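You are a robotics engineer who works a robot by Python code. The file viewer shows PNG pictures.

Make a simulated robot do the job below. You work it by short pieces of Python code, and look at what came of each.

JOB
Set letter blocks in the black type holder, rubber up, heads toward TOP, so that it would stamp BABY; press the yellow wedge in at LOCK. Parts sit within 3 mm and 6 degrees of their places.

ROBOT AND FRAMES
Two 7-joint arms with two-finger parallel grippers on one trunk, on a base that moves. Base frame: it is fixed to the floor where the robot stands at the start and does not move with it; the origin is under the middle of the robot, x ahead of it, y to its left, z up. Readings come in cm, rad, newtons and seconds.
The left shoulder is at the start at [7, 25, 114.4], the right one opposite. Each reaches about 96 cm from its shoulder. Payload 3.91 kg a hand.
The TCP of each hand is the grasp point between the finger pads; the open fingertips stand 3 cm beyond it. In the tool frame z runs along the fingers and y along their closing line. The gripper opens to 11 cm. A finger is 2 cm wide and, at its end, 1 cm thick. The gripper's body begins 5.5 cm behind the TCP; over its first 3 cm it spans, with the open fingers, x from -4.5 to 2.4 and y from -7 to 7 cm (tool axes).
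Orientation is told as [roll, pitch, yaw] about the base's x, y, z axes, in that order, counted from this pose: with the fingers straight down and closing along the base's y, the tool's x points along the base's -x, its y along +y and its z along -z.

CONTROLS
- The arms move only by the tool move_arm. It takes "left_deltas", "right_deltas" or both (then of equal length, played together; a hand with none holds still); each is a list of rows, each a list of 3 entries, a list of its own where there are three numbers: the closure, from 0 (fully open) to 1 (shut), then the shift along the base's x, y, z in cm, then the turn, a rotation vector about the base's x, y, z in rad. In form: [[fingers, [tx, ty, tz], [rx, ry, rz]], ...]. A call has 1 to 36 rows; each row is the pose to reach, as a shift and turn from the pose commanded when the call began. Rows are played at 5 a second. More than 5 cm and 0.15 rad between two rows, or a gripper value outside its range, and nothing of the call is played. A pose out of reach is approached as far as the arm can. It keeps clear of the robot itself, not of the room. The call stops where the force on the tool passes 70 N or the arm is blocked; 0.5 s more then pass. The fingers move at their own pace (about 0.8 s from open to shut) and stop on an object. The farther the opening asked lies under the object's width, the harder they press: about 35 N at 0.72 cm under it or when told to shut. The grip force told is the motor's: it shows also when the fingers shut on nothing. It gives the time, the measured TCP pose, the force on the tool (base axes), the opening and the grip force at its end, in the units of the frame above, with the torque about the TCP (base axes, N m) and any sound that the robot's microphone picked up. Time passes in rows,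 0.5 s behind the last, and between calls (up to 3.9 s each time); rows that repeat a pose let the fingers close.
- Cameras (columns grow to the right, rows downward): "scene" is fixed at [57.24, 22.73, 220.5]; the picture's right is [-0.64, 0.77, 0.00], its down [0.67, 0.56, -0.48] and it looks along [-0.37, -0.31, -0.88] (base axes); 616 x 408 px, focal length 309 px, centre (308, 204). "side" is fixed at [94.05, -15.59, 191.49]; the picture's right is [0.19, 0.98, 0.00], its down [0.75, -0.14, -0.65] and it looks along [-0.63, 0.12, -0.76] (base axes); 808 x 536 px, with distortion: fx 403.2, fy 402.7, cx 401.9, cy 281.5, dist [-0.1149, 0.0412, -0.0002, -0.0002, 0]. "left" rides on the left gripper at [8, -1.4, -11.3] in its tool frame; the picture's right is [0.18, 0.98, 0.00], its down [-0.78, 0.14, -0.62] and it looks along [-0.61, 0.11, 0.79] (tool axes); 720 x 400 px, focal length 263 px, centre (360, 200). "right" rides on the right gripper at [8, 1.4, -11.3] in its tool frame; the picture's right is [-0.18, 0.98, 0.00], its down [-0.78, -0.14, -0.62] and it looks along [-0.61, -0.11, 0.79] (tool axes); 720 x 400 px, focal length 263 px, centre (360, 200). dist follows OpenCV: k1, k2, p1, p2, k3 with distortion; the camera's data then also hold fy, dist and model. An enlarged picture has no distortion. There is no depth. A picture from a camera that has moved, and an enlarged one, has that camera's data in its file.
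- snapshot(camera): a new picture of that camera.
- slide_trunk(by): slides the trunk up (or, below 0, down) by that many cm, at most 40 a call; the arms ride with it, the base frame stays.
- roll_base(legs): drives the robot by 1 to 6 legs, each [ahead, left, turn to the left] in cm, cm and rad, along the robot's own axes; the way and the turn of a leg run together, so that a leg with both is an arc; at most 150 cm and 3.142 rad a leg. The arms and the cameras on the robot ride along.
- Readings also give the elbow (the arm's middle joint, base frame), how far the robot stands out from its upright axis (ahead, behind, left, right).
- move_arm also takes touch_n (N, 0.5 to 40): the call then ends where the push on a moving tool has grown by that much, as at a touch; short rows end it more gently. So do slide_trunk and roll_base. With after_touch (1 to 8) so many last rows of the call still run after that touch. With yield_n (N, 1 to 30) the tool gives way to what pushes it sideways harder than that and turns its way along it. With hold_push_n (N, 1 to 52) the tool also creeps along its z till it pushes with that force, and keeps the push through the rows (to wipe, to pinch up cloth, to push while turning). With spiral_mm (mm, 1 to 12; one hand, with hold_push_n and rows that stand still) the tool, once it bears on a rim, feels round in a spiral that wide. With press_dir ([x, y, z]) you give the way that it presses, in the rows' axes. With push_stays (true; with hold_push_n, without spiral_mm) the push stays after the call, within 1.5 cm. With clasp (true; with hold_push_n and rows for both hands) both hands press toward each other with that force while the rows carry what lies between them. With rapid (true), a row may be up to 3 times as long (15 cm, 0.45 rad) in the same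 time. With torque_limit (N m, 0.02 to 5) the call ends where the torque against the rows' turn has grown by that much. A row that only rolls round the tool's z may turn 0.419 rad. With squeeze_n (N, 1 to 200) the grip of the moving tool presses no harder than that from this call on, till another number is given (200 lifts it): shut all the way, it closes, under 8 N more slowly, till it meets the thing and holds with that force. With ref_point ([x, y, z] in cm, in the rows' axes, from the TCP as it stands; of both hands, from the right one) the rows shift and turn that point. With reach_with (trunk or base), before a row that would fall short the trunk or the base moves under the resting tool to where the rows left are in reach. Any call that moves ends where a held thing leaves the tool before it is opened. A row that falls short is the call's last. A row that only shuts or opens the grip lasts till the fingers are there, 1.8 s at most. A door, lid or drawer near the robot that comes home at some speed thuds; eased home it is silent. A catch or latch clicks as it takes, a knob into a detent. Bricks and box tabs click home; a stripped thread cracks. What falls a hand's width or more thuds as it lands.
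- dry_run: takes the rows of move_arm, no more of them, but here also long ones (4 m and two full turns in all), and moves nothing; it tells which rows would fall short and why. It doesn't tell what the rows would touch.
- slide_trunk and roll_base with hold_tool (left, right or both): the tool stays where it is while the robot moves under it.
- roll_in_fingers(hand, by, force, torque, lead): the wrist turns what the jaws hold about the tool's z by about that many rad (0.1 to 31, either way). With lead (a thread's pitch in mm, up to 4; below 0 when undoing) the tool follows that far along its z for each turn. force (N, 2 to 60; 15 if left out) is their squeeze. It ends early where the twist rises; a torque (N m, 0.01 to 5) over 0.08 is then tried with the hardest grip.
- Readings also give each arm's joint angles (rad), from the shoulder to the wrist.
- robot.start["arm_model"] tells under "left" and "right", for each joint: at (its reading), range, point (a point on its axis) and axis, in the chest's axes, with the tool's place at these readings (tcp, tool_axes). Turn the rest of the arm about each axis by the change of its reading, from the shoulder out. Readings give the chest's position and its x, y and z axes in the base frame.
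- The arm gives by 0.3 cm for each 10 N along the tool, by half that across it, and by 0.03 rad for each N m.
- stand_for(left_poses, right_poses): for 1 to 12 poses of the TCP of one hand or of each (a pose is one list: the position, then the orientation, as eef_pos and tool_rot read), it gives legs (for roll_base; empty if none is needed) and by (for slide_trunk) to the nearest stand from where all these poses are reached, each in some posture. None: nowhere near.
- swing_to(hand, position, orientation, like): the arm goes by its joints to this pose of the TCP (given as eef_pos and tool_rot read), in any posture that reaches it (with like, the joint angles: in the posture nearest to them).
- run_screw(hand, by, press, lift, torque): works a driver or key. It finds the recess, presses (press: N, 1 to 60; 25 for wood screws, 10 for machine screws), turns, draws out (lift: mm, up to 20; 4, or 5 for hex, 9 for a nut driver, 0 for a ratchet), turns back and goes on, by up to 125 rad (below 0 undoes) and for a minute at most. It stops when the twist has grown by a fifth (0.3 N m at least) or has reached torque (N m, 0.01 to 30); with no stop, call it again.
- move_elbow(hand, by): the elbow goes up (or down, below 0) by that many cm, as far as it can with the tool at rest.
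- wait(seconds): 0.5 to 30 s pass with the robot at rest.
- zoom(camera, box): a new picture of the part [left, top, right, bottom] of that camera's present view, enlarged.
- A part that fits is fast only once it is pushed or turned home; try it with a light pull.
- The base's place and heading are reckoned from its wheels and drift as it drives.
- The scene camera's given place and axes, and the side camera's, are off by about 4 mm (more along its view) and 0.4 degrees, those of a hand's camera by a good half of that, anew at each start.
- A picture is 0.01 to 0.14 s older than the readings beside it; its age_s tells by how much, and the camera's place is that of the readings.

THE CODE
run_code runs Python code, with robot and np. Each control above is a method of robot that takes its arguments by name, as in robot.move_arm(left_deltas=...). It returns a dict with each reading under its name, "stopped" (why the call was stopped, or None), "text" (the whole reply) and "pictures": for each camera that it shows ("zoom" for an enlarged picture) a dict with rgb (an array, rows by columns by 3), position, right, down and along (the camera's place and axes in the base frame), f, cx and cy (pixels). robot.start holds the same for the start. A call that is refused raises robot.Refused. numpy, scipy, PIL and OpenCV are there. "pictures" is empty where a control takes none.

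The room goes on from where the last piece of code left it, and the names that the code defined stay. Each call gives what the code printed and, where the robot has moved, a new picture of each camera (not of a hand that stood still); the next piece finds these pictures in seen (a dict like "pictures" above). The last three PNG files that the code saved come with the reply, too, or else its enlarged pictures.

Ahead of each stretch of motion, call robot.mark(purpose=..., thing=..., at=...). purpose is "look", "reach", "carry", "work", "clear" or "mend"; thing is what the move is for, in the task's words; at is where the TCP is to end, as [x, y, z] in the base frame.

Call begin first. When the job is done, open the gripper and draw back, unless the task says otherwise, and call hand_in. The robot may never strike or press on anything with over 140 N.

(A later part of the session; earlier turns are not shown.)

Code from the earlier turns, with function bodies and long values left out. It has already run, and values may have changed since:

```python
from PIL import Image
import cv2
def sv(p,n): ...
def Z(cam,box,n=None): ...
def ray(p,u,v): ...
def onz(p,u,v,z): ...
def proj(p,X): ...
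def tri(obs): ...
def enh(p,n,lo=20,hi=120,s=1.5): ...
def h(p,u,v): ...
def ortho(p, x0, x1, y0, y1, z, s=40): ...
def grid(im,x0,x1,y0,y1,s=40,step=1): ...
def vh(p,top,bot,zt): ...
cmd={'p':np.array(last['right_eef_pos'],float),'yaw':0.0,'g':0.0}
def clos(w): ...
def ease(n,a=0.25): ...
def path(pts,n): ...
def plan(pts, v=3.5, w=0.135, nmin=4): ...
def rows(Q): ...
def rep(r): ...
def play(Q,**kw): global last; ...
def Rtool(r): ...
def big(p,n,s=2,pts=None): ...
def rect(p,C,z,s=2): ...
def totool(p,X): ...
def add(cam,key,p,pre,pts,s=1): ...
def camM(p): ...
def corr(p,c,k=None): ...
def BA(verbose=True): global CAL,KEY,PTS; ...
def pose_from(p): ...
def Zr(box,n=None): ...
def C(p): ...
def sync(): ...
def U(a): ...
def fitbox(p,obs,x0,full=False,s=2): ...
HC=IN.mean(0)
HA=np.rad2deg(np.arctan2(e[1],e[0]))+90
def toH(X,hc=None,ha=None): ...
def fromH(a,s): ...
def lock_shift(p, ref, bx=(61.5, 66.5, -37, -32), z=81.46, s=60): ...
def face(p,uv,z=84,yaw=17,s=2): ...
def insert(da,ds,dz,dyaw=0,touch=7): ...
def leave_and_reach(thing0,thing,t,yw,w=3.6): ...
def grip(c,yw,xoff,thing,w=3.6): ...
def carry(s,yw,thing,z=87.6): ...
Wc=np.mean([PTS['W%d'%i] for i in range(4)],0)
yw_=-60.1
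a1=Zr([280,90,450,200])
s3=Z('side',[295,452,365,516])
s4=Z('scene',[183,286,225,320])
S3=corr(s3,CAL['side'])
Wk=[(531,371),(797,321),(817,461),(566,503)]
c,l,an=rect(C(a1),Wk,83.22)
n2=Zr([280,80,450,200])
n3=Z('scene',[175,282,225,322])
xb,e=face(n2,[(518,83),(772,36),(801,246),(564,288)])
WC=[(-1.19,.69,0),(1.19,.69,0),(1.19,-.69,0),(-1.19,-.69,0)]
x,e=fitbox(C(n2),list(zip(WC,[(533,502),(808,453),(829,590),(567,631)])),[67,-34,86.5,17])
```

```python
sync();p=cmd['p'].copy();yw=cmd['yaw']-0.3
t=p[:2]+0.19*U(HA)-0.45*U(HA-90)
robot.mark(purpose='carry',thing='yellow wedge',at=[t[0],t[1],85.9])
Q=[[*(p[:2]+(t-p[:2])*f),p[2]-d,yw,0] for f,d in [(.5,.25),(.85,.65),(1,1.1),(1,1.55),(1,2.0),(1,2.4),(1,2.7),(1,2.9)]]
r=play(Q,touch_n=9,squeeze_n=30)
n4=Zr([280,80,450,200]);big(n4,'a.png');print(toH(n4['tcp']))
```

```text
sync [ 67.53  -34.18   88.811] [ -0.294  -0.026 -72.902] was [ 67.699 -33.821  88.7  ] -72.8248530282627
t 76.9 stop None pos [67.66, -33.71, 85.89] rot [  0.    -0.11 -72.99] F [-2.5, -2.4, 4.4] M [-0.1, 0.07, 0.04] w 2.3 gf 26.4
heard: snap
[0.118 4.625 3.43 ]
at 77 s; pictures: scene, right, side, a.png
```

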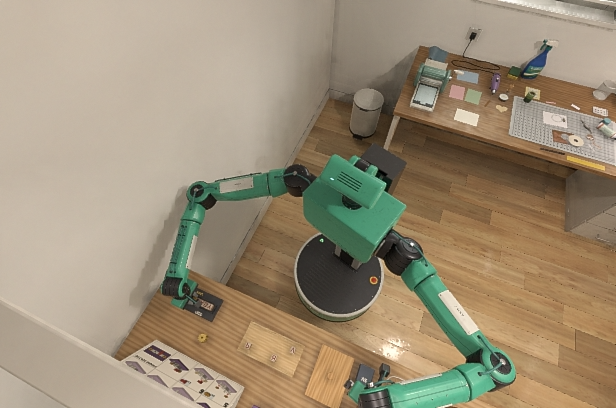

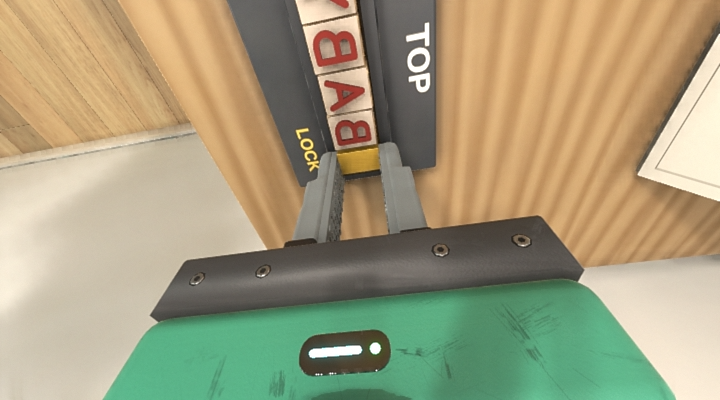

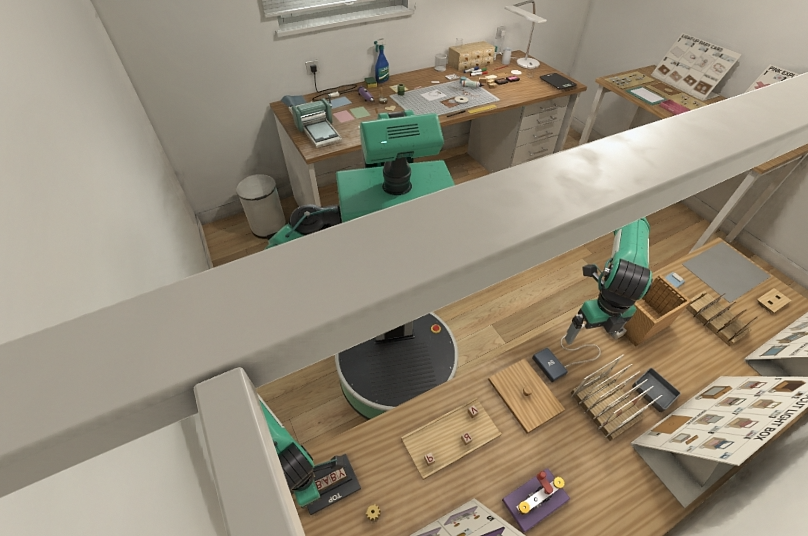

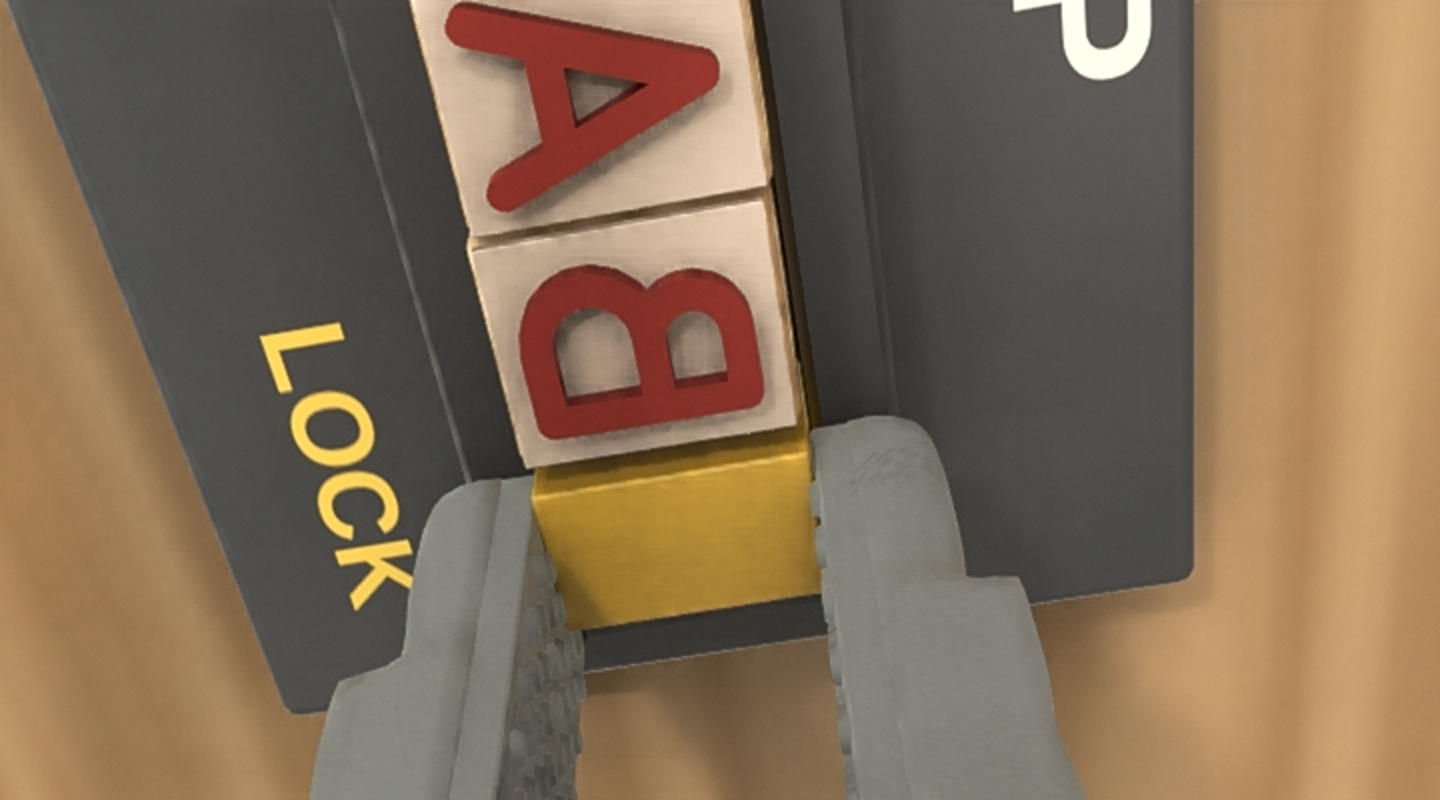

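```python
xb,e=face(n4,[(474,252),(762,201),(795,425),(527,468)]);print('B',toH(xb),xb[3],e)
x,e=fitbox(C(n4),list(zip(WC,[(533,502),(808,452),(829,590),(567,631)])),[67,-34,86.5,17]);print('W',toH(x),x[3],e)
p=cmd['p'].copy();yw=cmd['yaw']
robot.mark(purpose='work',thing='yellow wedge',at=[p[0],p[1],p[2]-0.3])
r=play([[p[0],p[1],p[2]-d,yw,0] for d in (0.15,0.3,0.3,0.3)])
print([l for l in r['text'].split('\n') if 'mean' in l])
n5=Zr([280,80,450,200]);big(n5,'a.png')
```

```text
B [0.004 2.367 1.269] 16.684100841436546 0.30240284179372323
W [0.021 4.27  1.32 ] 17.49170899531649 0.6088675182065774
t 77.8 stop None pos [67.66, -33.71, 85.89] rot [  0.    -0.11 -72.99] F [-2.3, -3.2, 8.7] M [-0.05, 0.12, 0.05] w 2.3 gf 26.9
['left_mean force: [-0.17, -0.09, -0.19]', 'right_mean force: [-2.89, -3.58, 9.14]']
at 78 s; pictures: scene, side, a.png
```

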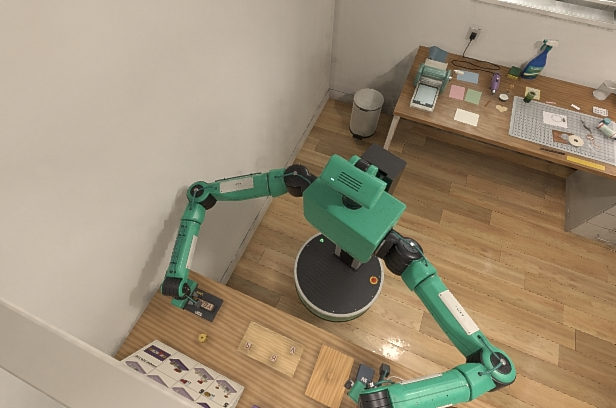

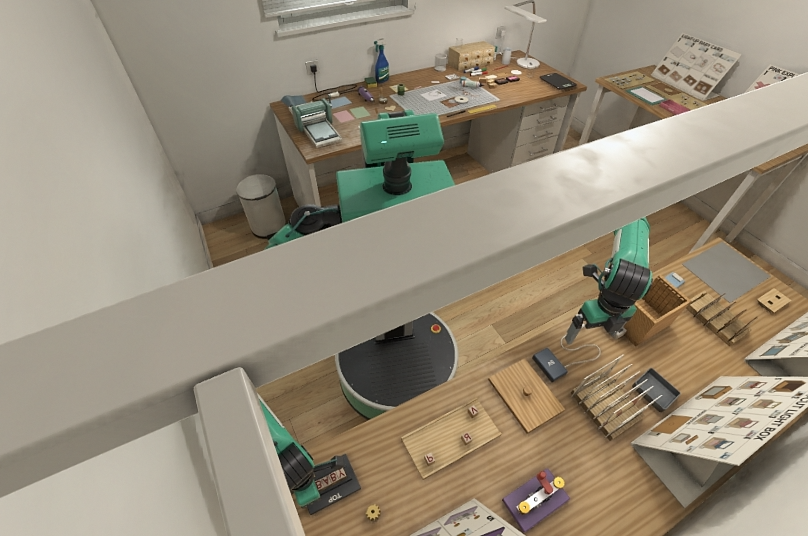

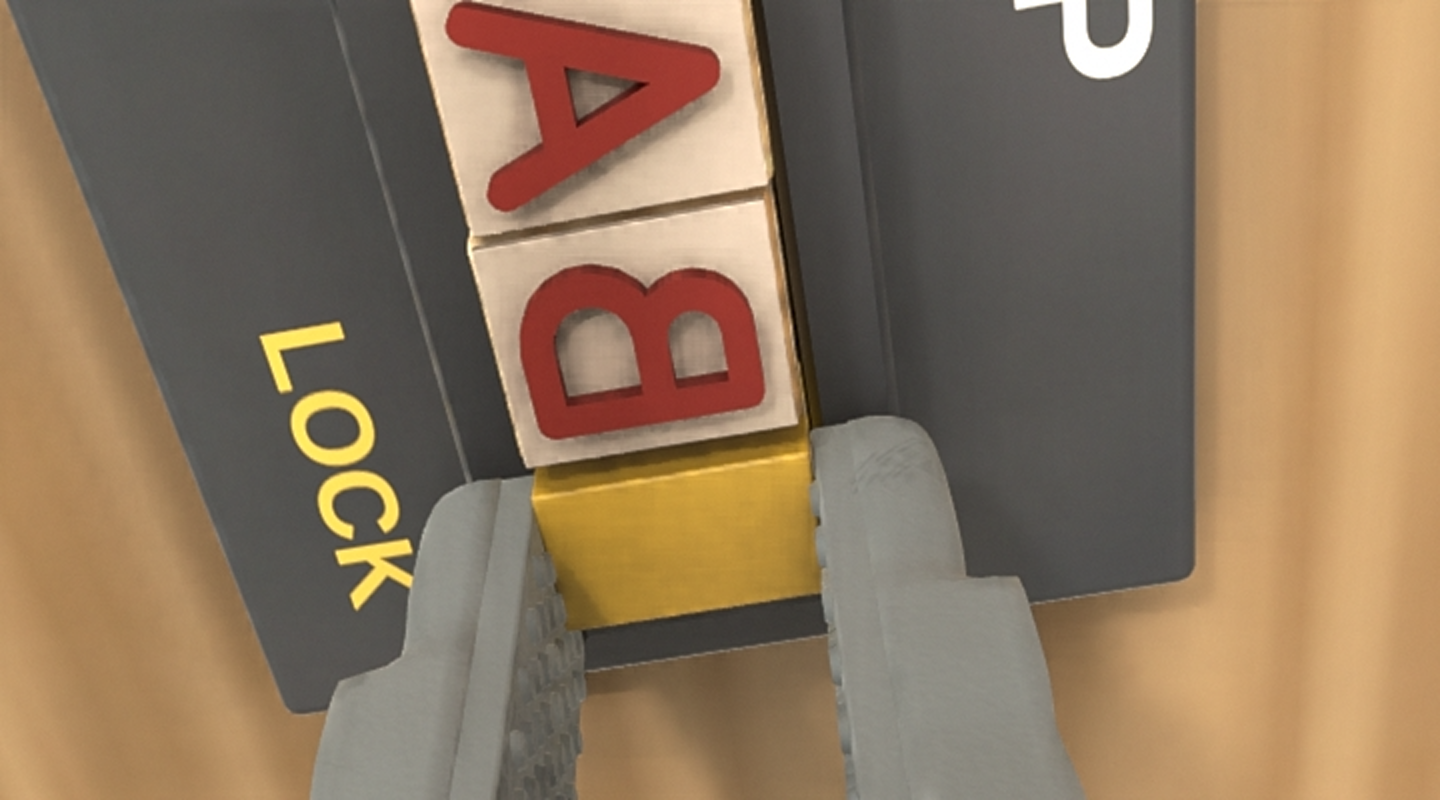

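```python
p=cmd['p'].copy();yw=cmd['yaw']
robot.mark(purpose='work',thing='yellow wedge',at=[p[0],p[1],p[2]+0.72])
r=play([[p[0]-0.03,p[1]-0.03,p[2]+d,yw,0] for d in (0.3,0.55,0.72,0.72,0.72)])
print([l for l in r['text'].split('\n') if 'mean' in l])
n6=Zr([280,80,450,200]);big(n6,'a.png')
```

```text
t 78.9 stop None pos [67.65, -33.72, 85.89] rot [  0.    -0.11 -72.99] F [0.4, -1.2, -7.1] M [-0.08, -0.05, -0.02] w 2.3 gf 27.2
['left_mean force: [0.55, -0.03, -0.08]', 'right_mean force: [0.35, -1.03, -5.91]']
at 79 s; pictures: scene, side, a.png
```

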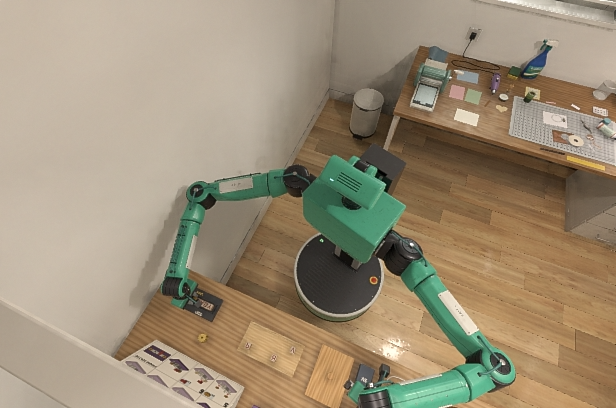

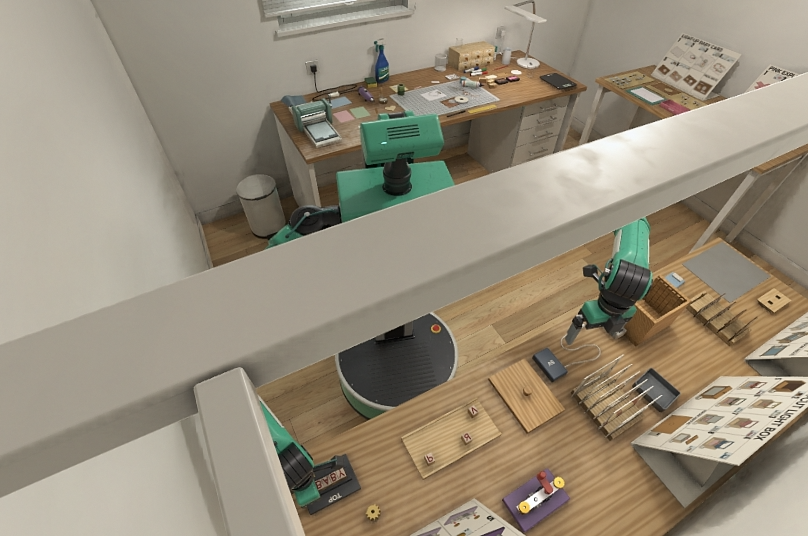

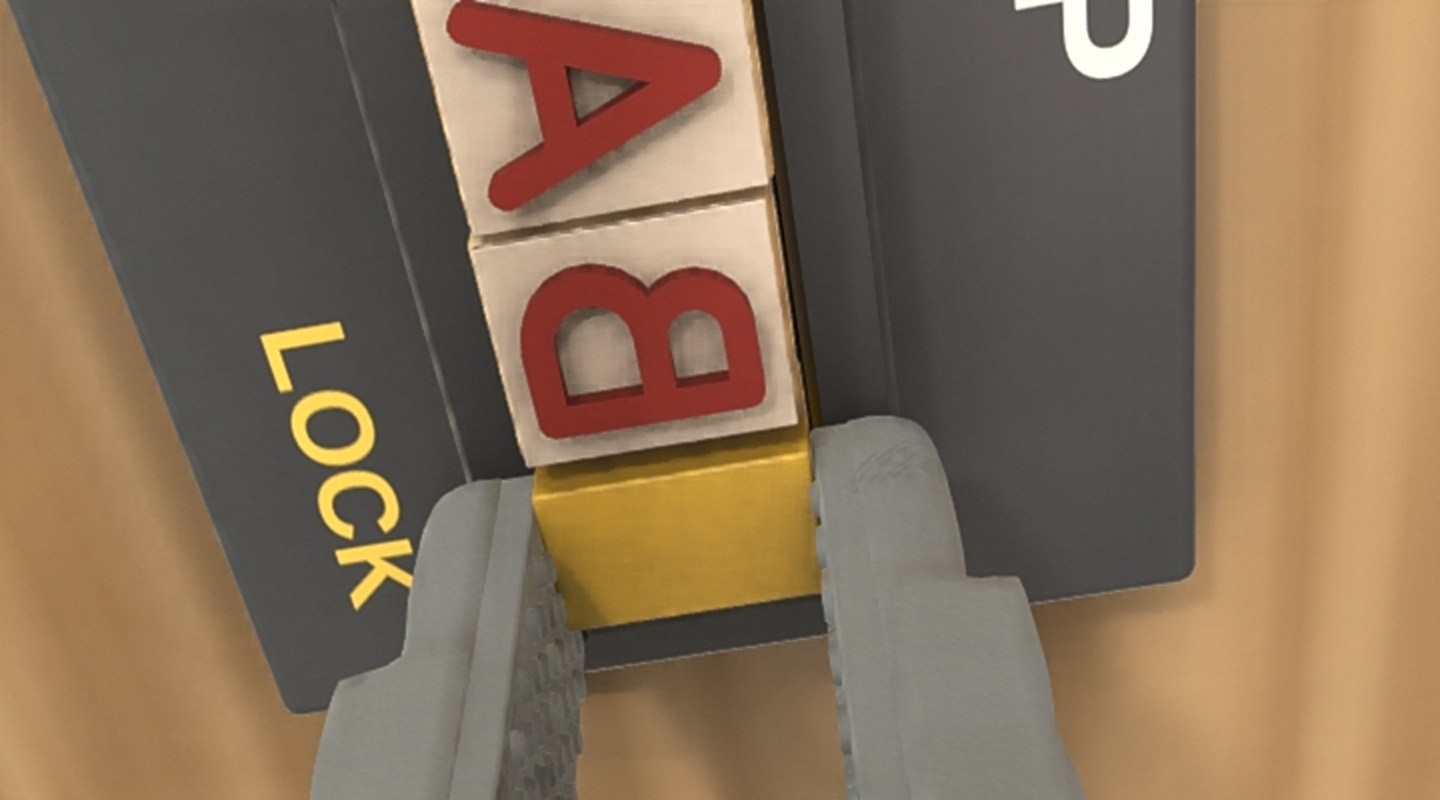

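```python
p=cmd['p'].copy();yw=cmd['yaw']
robot.mark(purpose='clear',thing='yellow wedge',at=[54,-12,102])
play([[p[0],p[1],p[2]-0.25,yw,4.0],[p[0],p[1],p[2]-0.1,yw,4.5]])
Q=plan([[p[0],p[1],90,yw,6],[p[0],p[1]+1,96,yw,9],[54,-12,102,yw,11]],v=3.2)
d=robot.dry_run(right_deltas=rows(Q))['text'];print(len(Q),d);assert 'every row' in d
r=play(Q);print(r['right_elbow'])
f1=Z('side',[295,452,365,516]);F1=corr(f1,CAL['side'])
s=90;aa=5.2-(np.arange(int(10.4*s))+.5)/s;ss=-7+(np.arange(14*s)+.5)/s
A_,S_=np.meshgrid(aa,ss,indexing='ij');XY=HC[:2]+A_[...,None]*U(HA)+S_[...,None]*U(HA-90)
uv=proj(F1,np.dstack([XY,np.full_like(A_,HC[2]+1.27)]))-.5
im=cv2.remap(f1['rgb'],uv[...,0].astype(np.float32),uv[...,1].astype(np.float32),cv2.INTER_CUBIC)
for c0,hw in [(-3.775,1),(-1.725,1),(.325,1),(2.375,1),(4.1,.7)]:
    cv2.rectangle(im,(int((c0-hw+7)*s),int(4*s)),(int((c0+hw+7)*s),int(6.4*s)),(0,255,255),1)
Image.fromarray(im).save('a.png');big(f1,'b.png',1.5)
Z('side',[395,385,515,485],'c.png')
```

```text
t 79.6 stop None pos [67.68, -33.61, 86.06] rot [  0.    -0.11 -72.99] F [0.9, -0.3, 0.2] M [-0.03, 0.01, 0.03] w 4.5 gf 0.1
13 every row is in reach
t 82.8 stop None pos [54.21, -11.86, 101.7] rot [  0.06  -0.11 -73.11] F [-0.2, -0.2, 0.5] M [-0.01, 0.03, 0.02] w 10.78 gf 0.1
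[40.83, -46.54, 116.65]
at 83 s; pictures: scene, right, side, a.png, b.png, c.png
```

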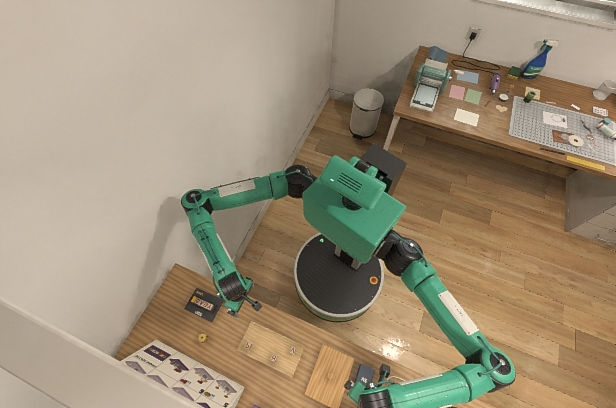

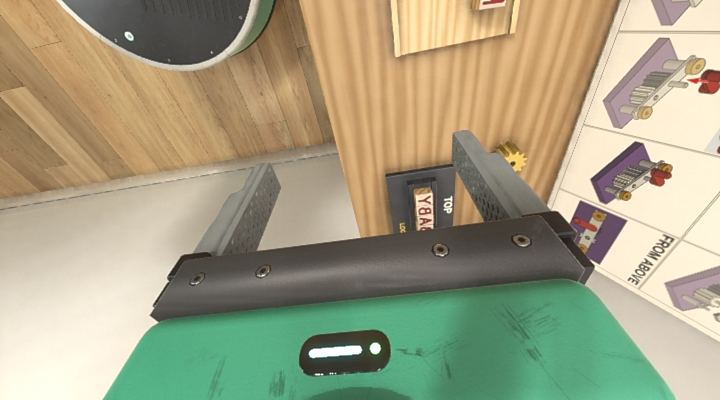

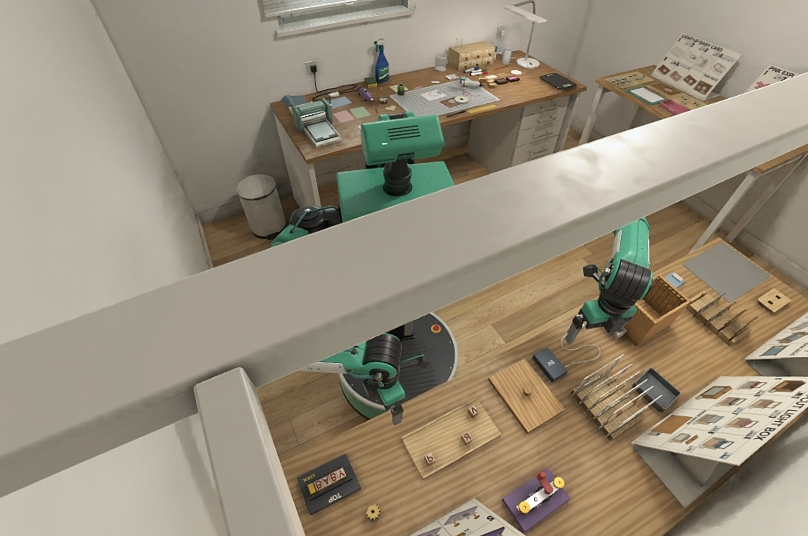

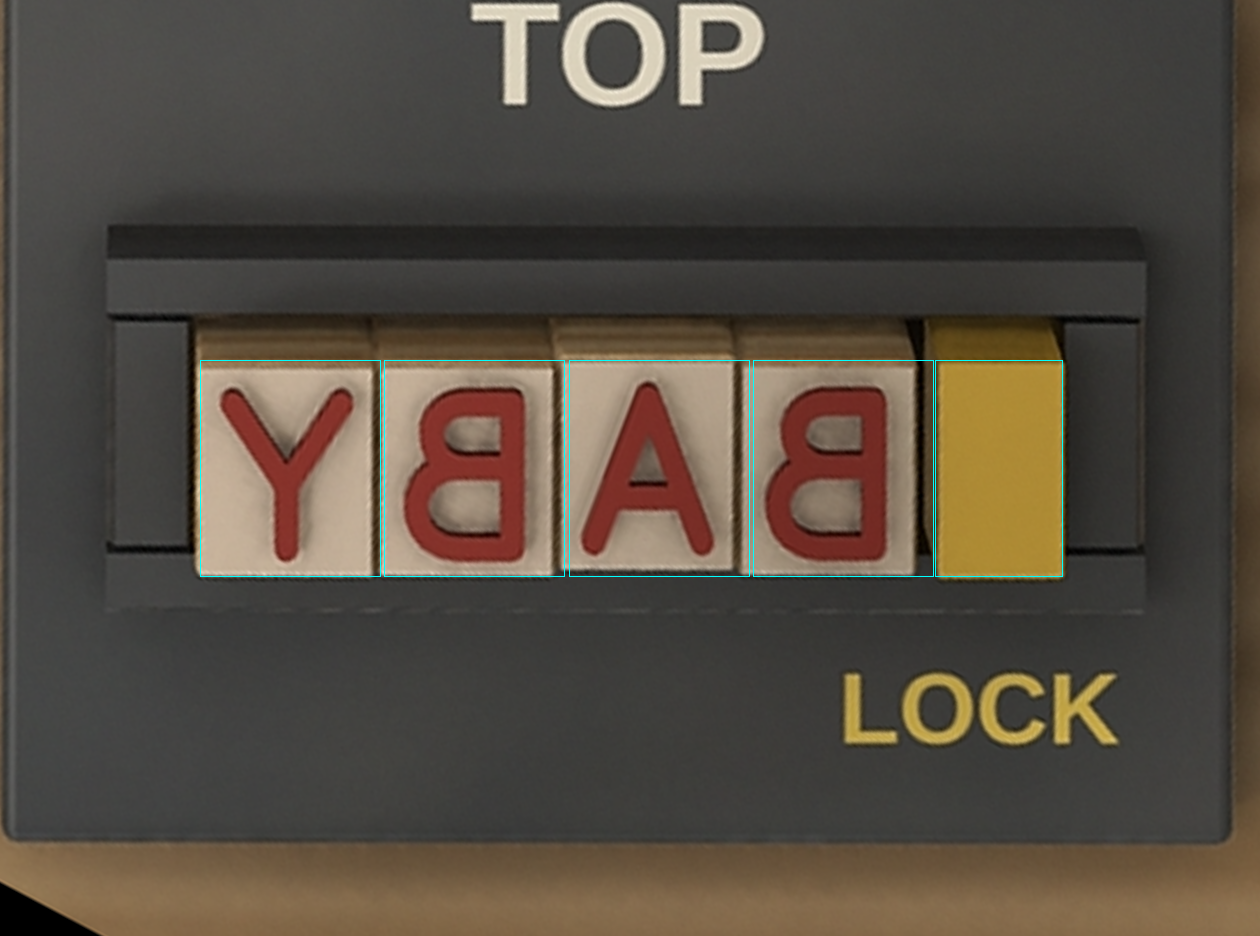

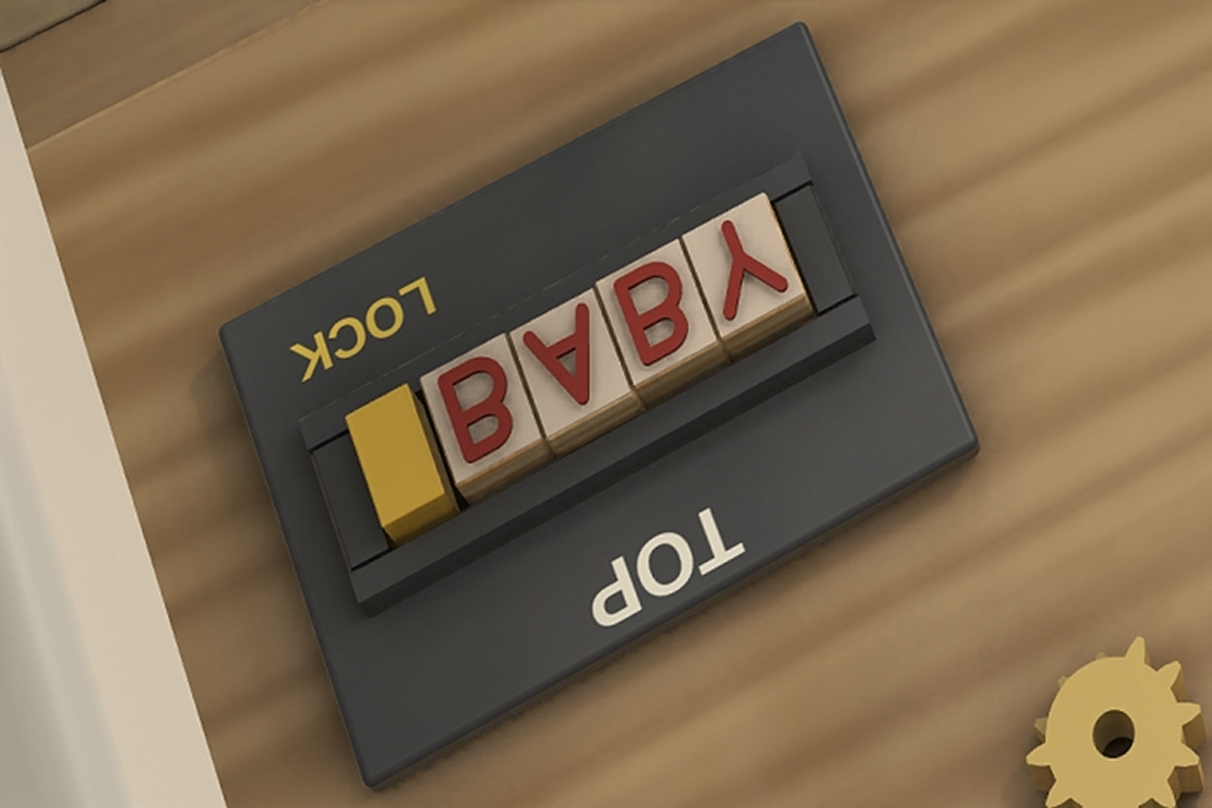

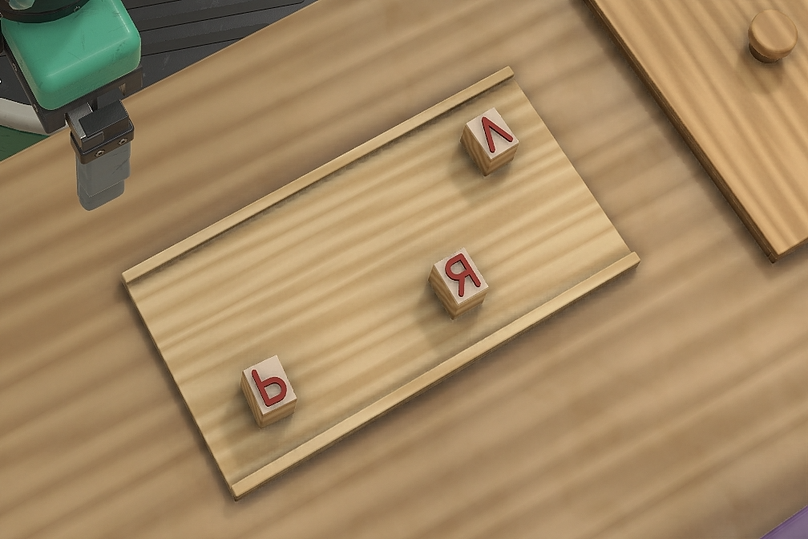

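Request:
hand_in()

```text
Handed in.
```

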